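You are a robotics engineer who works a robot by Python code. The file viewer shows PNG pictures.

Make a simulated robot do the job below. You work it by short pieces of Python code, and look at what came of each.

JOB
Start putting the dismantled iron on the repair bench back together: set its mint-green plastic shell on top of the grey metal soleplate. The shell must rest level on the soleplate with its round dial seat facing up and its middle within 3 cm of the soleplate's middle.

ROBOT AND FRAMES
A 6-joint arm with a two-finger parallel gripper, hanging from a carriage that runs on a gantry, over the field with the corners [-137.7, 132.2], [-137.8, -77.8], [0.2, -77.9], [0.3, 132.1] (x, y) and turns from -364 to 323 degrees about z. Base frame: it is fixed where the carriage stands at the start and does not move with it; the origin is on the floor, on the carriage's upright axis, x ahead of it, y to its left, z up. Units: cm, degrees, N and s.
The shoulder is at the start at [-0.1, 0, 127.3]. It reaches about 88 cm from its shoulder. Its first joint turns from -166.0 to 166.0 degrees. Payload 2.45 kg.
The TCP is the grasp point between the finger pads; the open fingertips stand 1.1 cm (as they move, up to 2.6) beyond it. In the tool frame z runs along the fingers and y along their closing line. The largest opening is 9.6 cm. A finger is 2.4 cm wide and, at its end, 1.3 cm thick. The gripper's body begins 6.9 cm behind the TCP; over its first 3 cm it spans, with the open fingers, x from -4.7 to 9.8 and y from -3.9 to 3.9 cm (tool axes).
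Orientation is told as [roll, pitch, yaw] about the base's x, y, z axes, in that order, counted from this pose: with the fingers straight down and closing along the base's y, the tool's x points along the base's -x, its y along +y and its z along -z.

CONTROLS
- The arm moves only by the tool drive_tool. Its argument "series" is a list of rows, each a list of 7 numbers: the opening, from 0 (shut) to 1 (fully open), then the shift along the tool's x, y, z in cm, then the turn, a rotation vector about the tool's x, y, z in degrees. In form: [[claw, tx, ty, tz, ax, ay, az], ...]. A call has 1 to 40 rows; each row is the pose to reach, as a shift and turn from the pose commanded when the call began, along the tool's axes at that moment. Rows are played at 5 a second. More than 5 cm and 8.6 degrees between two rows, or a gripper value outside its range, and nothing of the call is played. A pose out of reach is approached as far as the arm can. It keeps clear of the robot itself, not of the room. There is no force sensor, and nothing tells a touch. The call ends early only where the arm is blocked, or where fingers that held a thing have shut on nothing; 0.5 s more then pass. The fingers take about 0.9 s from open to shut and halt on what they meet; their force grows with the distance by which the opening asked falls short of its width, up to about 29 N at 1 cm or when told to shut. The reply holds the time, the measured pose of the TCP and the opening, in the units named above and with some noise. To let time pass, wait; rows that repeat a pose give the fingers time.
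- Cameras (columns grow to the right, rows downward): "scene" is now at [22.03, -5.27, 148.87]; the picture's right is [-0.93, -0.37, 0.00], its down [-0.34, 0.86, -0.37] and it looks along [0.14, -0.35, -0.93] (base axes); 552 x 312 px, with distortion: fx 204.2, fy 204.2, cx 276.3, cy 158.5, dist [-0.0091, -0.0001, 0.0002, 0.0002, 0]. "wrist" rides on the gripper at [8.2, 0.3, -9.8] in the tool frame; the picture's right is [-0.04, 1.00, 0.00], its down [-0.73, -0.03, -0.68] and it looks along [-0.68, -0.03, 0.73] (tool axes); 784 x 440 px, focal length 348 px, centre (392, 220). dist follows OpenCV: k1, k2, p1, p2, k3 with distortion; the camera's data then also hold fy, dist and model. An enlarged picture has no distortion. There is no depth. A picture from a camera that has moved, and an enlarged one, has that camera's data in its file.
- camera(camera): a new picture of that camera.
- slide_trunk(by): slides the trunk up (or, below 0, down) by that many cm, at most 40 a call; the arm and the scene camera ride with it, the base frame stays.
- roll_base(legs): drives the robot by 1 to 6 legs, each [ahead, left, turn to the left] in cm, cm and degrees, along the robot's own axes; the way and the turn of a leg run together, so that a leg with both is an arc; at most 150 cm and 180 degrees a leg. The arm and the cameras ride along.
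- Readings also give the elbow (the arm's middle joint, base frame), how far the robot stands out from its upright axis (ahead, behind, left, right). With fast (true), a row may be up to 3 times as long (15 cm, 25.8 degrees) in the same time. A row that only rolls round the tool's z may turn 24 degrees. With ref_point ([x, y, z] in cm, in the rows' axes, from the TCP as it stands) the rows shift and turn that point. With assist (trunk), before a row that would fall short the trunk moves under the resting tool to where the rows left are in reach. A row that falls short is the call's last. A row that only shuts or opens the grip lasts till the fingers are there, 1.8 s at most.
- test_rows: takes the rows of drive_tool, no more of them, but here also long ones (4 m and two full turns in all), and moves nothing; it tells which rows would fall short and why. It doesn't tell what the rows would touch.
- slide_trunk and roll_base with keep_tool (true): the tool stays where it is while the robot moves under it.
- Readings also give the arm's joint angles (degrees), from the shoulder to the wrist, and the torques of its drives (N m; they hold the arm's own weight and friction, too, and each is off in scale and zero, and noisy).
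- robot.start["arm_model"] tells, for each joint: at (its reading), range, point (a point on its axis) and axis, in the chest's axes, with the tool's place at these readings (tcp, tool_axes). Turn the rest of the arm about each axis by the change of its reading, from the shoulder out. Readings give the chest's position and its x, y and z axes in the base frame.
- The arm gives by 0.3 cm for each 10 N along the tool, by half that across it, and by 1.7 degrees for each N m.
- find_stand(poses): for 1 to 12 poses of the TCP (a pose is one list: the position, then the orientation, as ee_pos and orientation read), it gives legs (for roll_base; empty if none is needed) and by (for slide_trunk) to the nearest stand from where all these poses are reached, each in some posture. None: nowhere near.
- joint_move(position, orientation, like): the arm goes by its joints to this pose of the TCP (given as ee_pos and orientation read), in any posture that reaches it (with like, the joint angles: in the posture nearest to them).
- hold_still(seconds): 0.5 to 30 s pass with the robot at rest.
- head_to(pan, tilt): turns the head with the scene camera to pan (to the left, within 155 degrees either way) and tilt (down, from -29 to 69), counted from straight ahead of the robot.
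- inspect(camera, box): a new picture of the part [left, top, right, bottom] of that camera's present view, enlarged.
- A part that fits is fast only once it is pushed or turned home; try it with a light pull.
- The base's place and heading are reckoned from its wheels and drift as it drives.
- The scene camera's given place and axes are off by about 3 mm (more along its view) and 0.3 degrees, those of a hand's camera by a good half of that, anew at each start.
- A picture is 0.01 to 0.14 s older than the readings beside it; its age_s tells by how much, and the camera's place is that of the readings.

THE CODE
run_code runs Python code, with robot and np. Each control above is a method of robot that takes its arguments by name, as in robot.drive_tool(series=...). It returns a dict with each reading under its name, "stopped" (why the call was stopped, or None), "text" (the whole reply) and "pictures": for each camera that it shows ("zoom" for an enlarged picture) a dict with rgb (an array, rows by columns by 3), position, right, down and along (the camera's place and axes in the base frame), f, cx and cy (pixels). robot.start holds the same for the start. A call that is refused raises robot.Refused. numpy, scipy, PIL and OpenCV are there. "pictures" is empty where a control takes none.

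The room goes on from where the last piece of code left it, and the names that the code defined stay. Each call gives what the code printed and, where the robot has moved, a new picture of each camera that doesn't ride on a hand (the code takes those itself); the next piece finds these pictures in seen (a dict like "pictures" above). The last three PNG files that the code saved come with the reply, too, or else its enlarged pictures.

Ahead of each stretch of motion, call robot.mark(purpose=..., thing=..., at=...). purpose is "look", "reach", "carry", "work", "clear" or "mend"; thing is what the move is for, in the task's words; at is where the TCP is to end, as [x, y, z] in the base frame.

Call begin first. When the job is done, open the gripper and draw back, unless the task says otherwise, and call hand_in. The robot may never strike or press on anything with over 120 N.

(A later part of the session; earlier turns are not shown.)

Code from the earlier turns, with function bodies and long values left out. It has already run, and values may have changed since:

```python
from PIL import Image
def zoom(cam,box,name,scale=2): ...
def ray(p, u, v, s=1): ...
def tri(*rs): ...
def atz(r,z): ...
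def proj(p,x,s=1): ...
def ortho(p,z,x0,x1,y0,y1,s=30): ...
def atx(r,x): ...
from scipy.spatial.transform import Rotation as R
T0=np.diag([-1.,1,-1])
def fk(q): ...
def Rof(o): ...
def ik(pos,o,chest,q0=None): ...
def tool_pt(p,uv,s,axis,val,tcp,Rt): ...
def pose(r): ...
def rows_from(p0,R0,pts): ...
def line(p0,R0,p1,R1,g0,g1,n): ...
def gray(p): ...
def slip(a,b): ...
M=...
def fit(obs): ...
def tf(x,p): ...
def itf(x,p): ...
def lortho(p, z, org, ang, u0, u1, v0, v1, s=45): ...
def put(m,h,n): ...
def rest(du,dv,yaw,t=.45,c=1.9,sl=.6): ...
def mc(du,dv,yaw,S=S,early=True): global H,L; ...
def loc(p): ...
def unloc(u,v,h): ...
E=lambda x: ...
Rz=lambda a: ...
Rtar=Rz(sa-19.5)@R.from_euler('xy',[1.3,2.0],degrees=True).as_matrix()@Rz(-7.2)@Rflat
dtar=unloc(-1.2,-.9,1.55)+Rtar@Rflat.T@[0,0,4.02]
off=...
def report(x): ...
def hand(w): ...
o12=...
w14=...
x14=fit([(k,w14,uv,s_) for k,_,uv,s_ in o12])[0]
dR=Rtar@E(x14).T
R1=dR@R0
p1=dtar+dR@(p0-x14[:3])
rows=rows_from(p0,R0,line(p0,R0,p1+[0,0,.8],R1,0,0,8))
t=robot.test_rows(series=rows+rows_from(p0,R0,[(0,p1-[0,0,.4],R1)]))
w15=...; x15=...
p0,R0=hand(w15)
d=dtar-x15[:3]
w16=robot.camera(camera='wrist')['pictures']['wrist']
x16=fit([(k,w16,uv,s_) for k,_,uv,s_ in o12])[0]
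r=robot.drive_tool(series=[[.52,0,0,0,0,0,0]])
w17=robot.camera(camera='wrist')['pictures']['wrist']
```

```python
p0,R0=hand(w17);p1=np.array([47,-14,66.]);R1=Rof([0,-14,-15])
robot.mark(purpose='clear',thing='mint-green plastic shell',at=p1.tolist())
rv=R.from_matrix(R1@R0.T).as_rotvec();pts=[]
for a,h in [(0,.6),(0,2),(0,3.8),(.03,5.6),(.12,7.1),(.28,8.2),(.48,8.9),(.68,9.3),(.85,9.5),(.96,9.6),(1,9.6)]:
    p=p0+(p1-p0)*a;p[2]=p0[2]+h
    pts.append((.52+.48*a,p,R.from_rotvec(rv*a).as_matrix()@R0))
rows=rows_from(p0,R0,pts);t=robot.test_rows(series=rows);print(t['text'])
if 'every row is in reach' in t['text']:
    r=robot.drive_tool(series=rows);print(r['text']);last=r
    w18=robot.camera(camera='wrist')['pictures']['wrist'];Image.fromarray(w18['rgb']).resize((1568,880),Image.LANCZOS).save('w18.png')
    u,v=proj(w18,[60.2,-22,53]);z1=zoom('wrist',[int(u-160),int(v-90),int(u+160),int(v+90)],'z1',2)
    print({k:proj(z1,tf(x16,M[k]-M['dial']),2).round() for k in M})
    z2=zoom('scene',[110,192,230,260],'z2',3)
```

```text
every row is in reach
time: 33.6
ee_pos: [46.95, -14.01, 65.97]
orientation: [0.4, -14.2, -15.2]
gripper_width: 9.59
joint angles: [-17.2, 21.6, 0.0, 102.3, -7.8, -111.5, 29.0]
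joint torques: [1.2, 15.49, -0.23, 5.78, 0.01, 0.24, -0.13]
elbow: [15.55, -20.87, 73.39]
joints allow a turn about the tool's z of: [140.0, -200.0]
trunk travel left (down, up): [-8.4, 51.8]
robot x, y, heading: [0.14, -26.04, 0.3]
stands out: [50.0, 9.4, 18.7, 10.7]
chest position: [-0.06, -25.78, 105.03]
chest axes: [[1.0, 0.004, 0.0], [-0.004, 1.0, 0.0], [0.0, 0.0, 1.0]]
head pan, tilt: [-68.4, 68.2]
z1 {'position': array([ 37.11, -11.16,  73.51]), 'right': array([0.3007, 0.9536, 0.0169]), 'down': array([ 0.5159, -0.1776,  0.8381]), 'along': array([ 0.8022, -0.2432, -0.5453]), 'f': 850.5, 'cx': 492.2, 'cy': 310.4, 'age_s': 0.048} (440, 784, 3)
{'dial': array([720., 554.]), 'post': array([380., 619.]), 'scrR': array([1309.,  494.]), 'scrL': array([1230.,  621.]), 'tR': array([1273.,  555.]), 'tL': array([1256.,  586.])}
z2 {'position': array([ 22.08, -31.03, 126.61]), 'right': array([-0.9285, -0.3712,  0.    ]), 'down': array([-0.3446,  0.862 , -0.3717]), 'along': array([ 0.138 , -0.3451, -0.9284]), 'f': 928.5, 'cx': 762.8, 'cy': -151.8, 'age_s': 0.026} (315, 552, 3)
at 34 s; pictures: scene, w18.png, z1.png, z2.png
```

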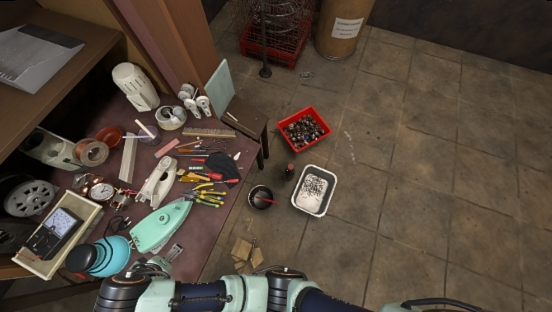

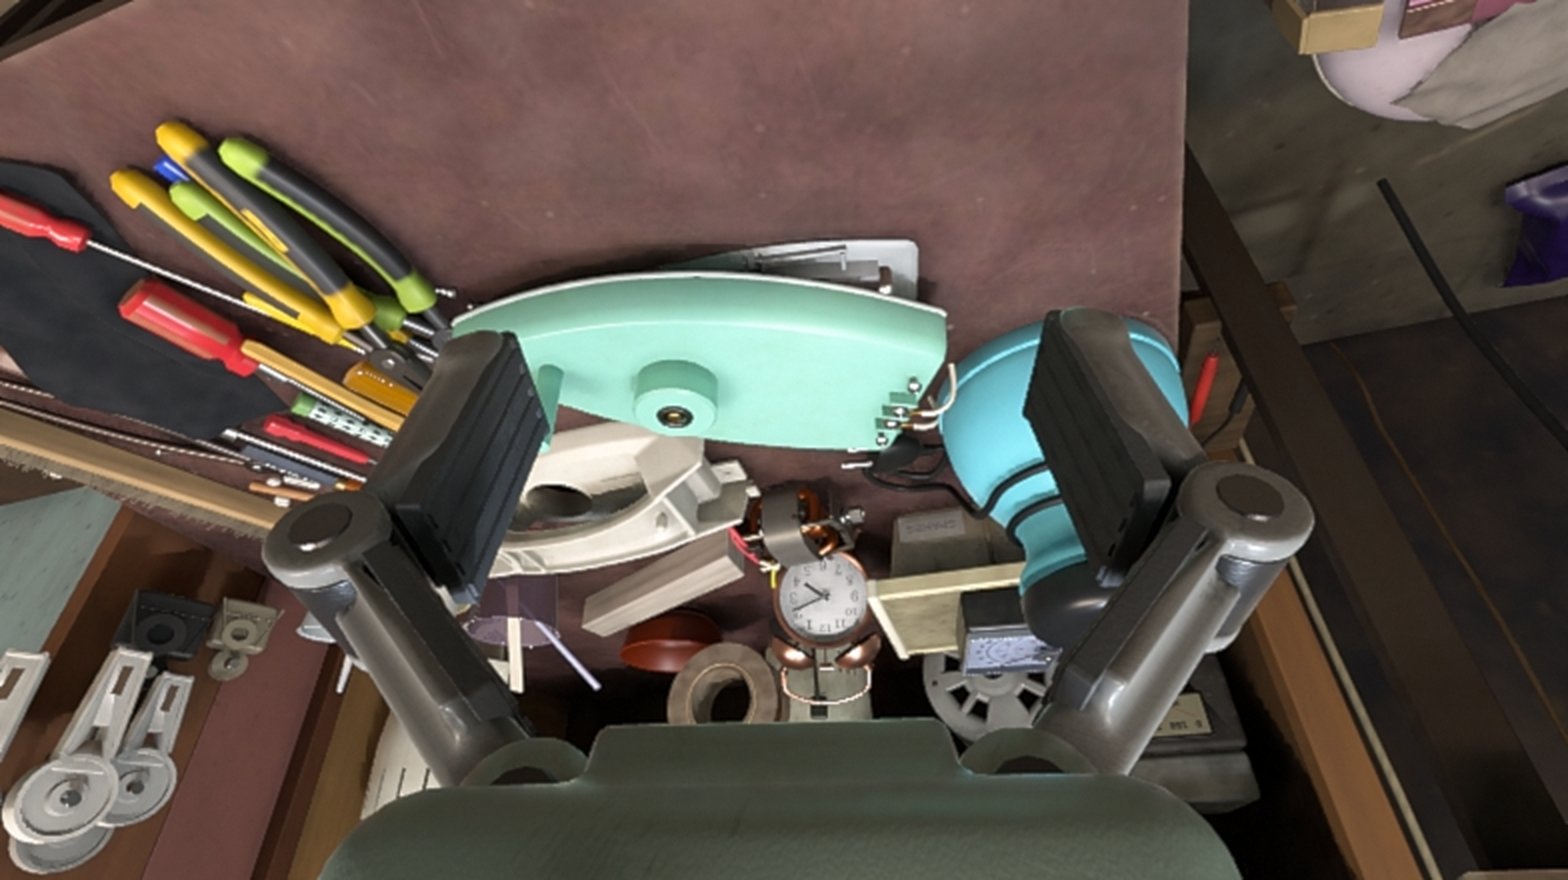

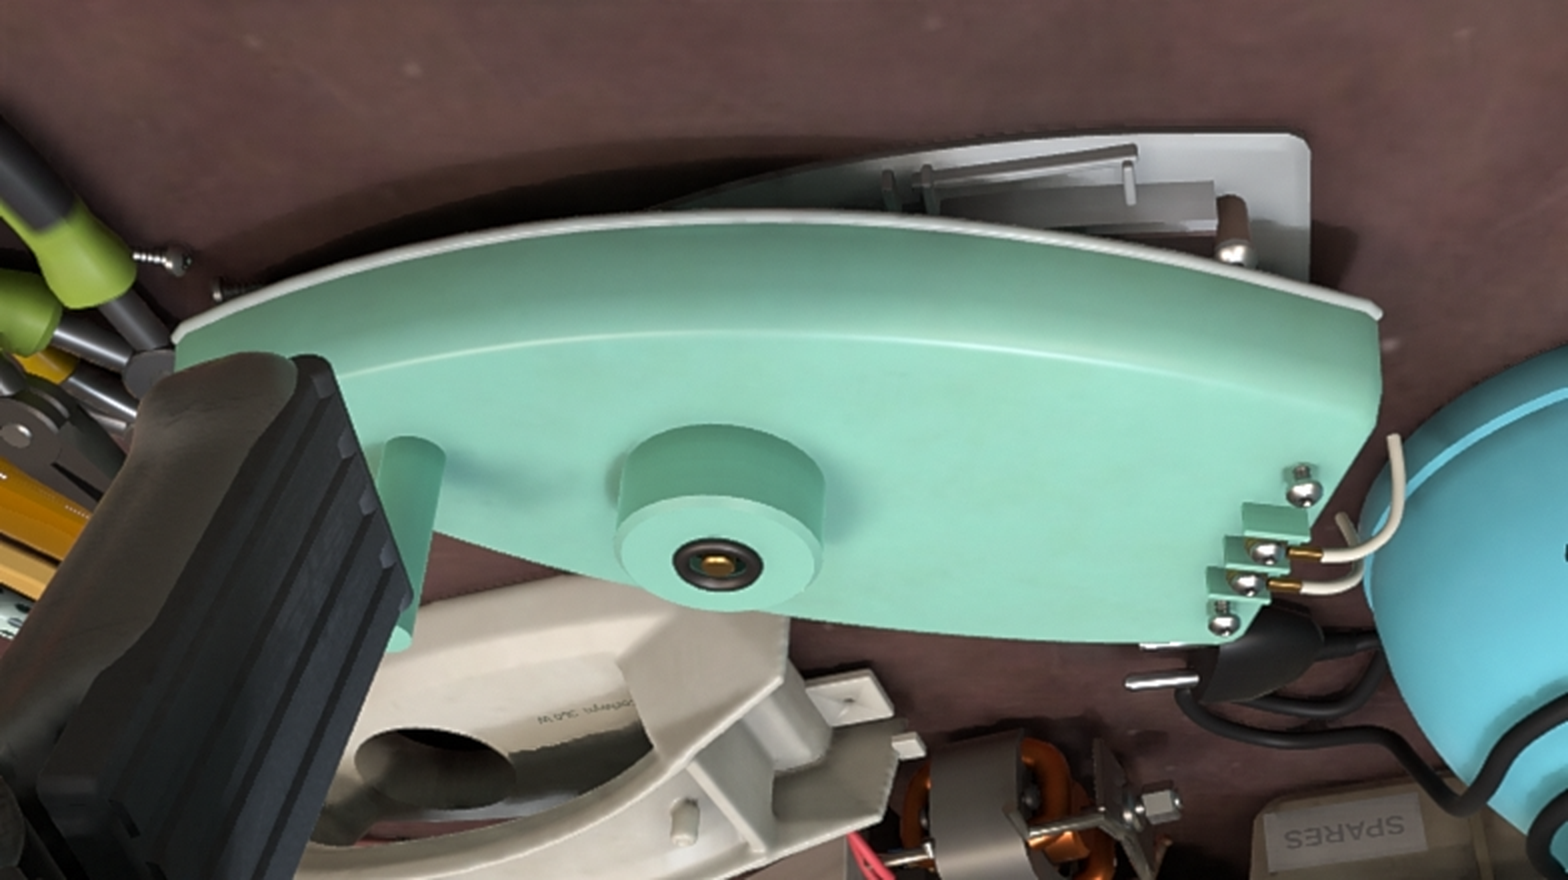

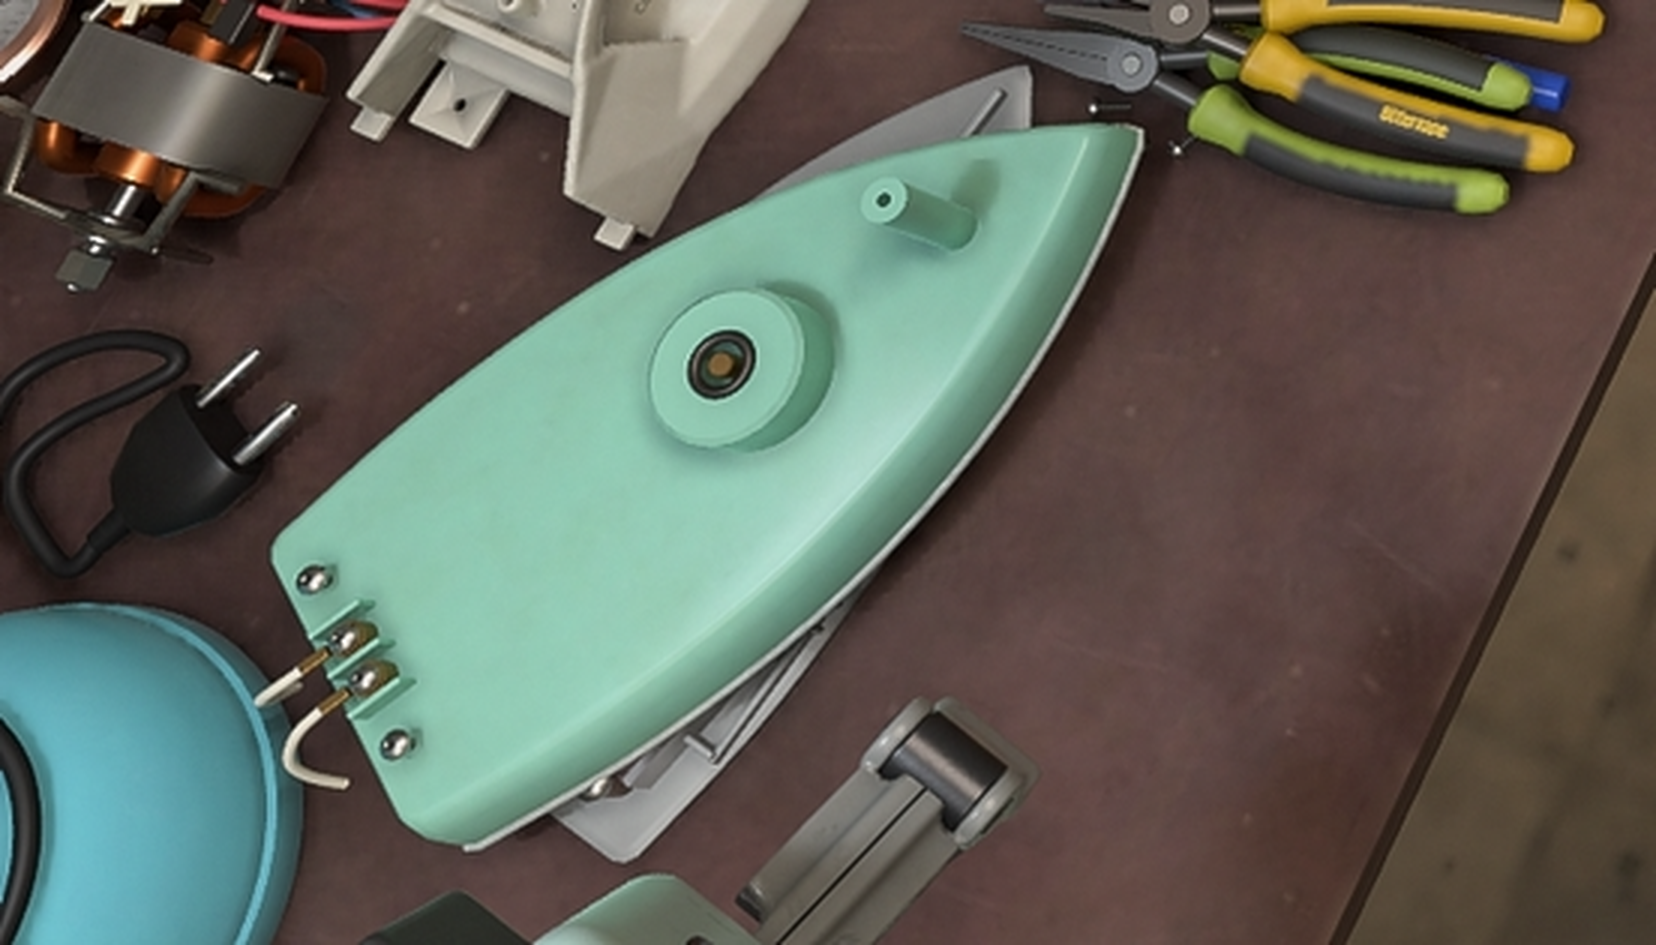

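```python
of=[('dial',z1,(717,566),2),('scrR',z1,(1306,500),2),('scrL',z1,(1225,630),2),('tR',z1,(1269,560),2),('tL',z1,(1248,590),2),
('dial',w17,(781,385),2),('post',w17,(463,481),2),('scrR',w17,(1374,205),2),('scrL',w17,(1253,404),2),('tR',w17,(1321,298),2),('tL',w17,(1291,345),2)]
of+=[(k,z2,np.array(v)+off,3) for k,v in {'dial':(720,364),'post':(884,200),'scrL':(312,579),'scrR':(394,745),'tL':(346,640),'tR':(365,680)}.items()]
xf=fit(of);print(xf);report(xf[0])
print('soleplate rear corner predicted',proj(z1,[58.23,-11.5,50.23],2),'seen (1305,142)')
```

```text
(array([ 59.8 , -23.05,  55.81,   0.07,   2.66, -35.62]), np.float64(6.9))
tilt 1.6 euler [  0.3   1.6 -19.9]
dial foot [-1.31 -0.98  1.77]
middle [-1.12 -0.46  1.77]
tip [ -4.79 -10.62   1.72]
rear near [-1.91 11.31  1.96]
rear far [7.02 8.08 1.7 ]
near [-5.36  3.67  1.94]
far [4.79 0.01 1.64]
soleplate rear corner predicted [1307.31035815  131.67001217] seen (1305,142)
at 34 s; pictures: none, as the robot has not moved
```

Request:
hand_in()

```text
Handed in.
```

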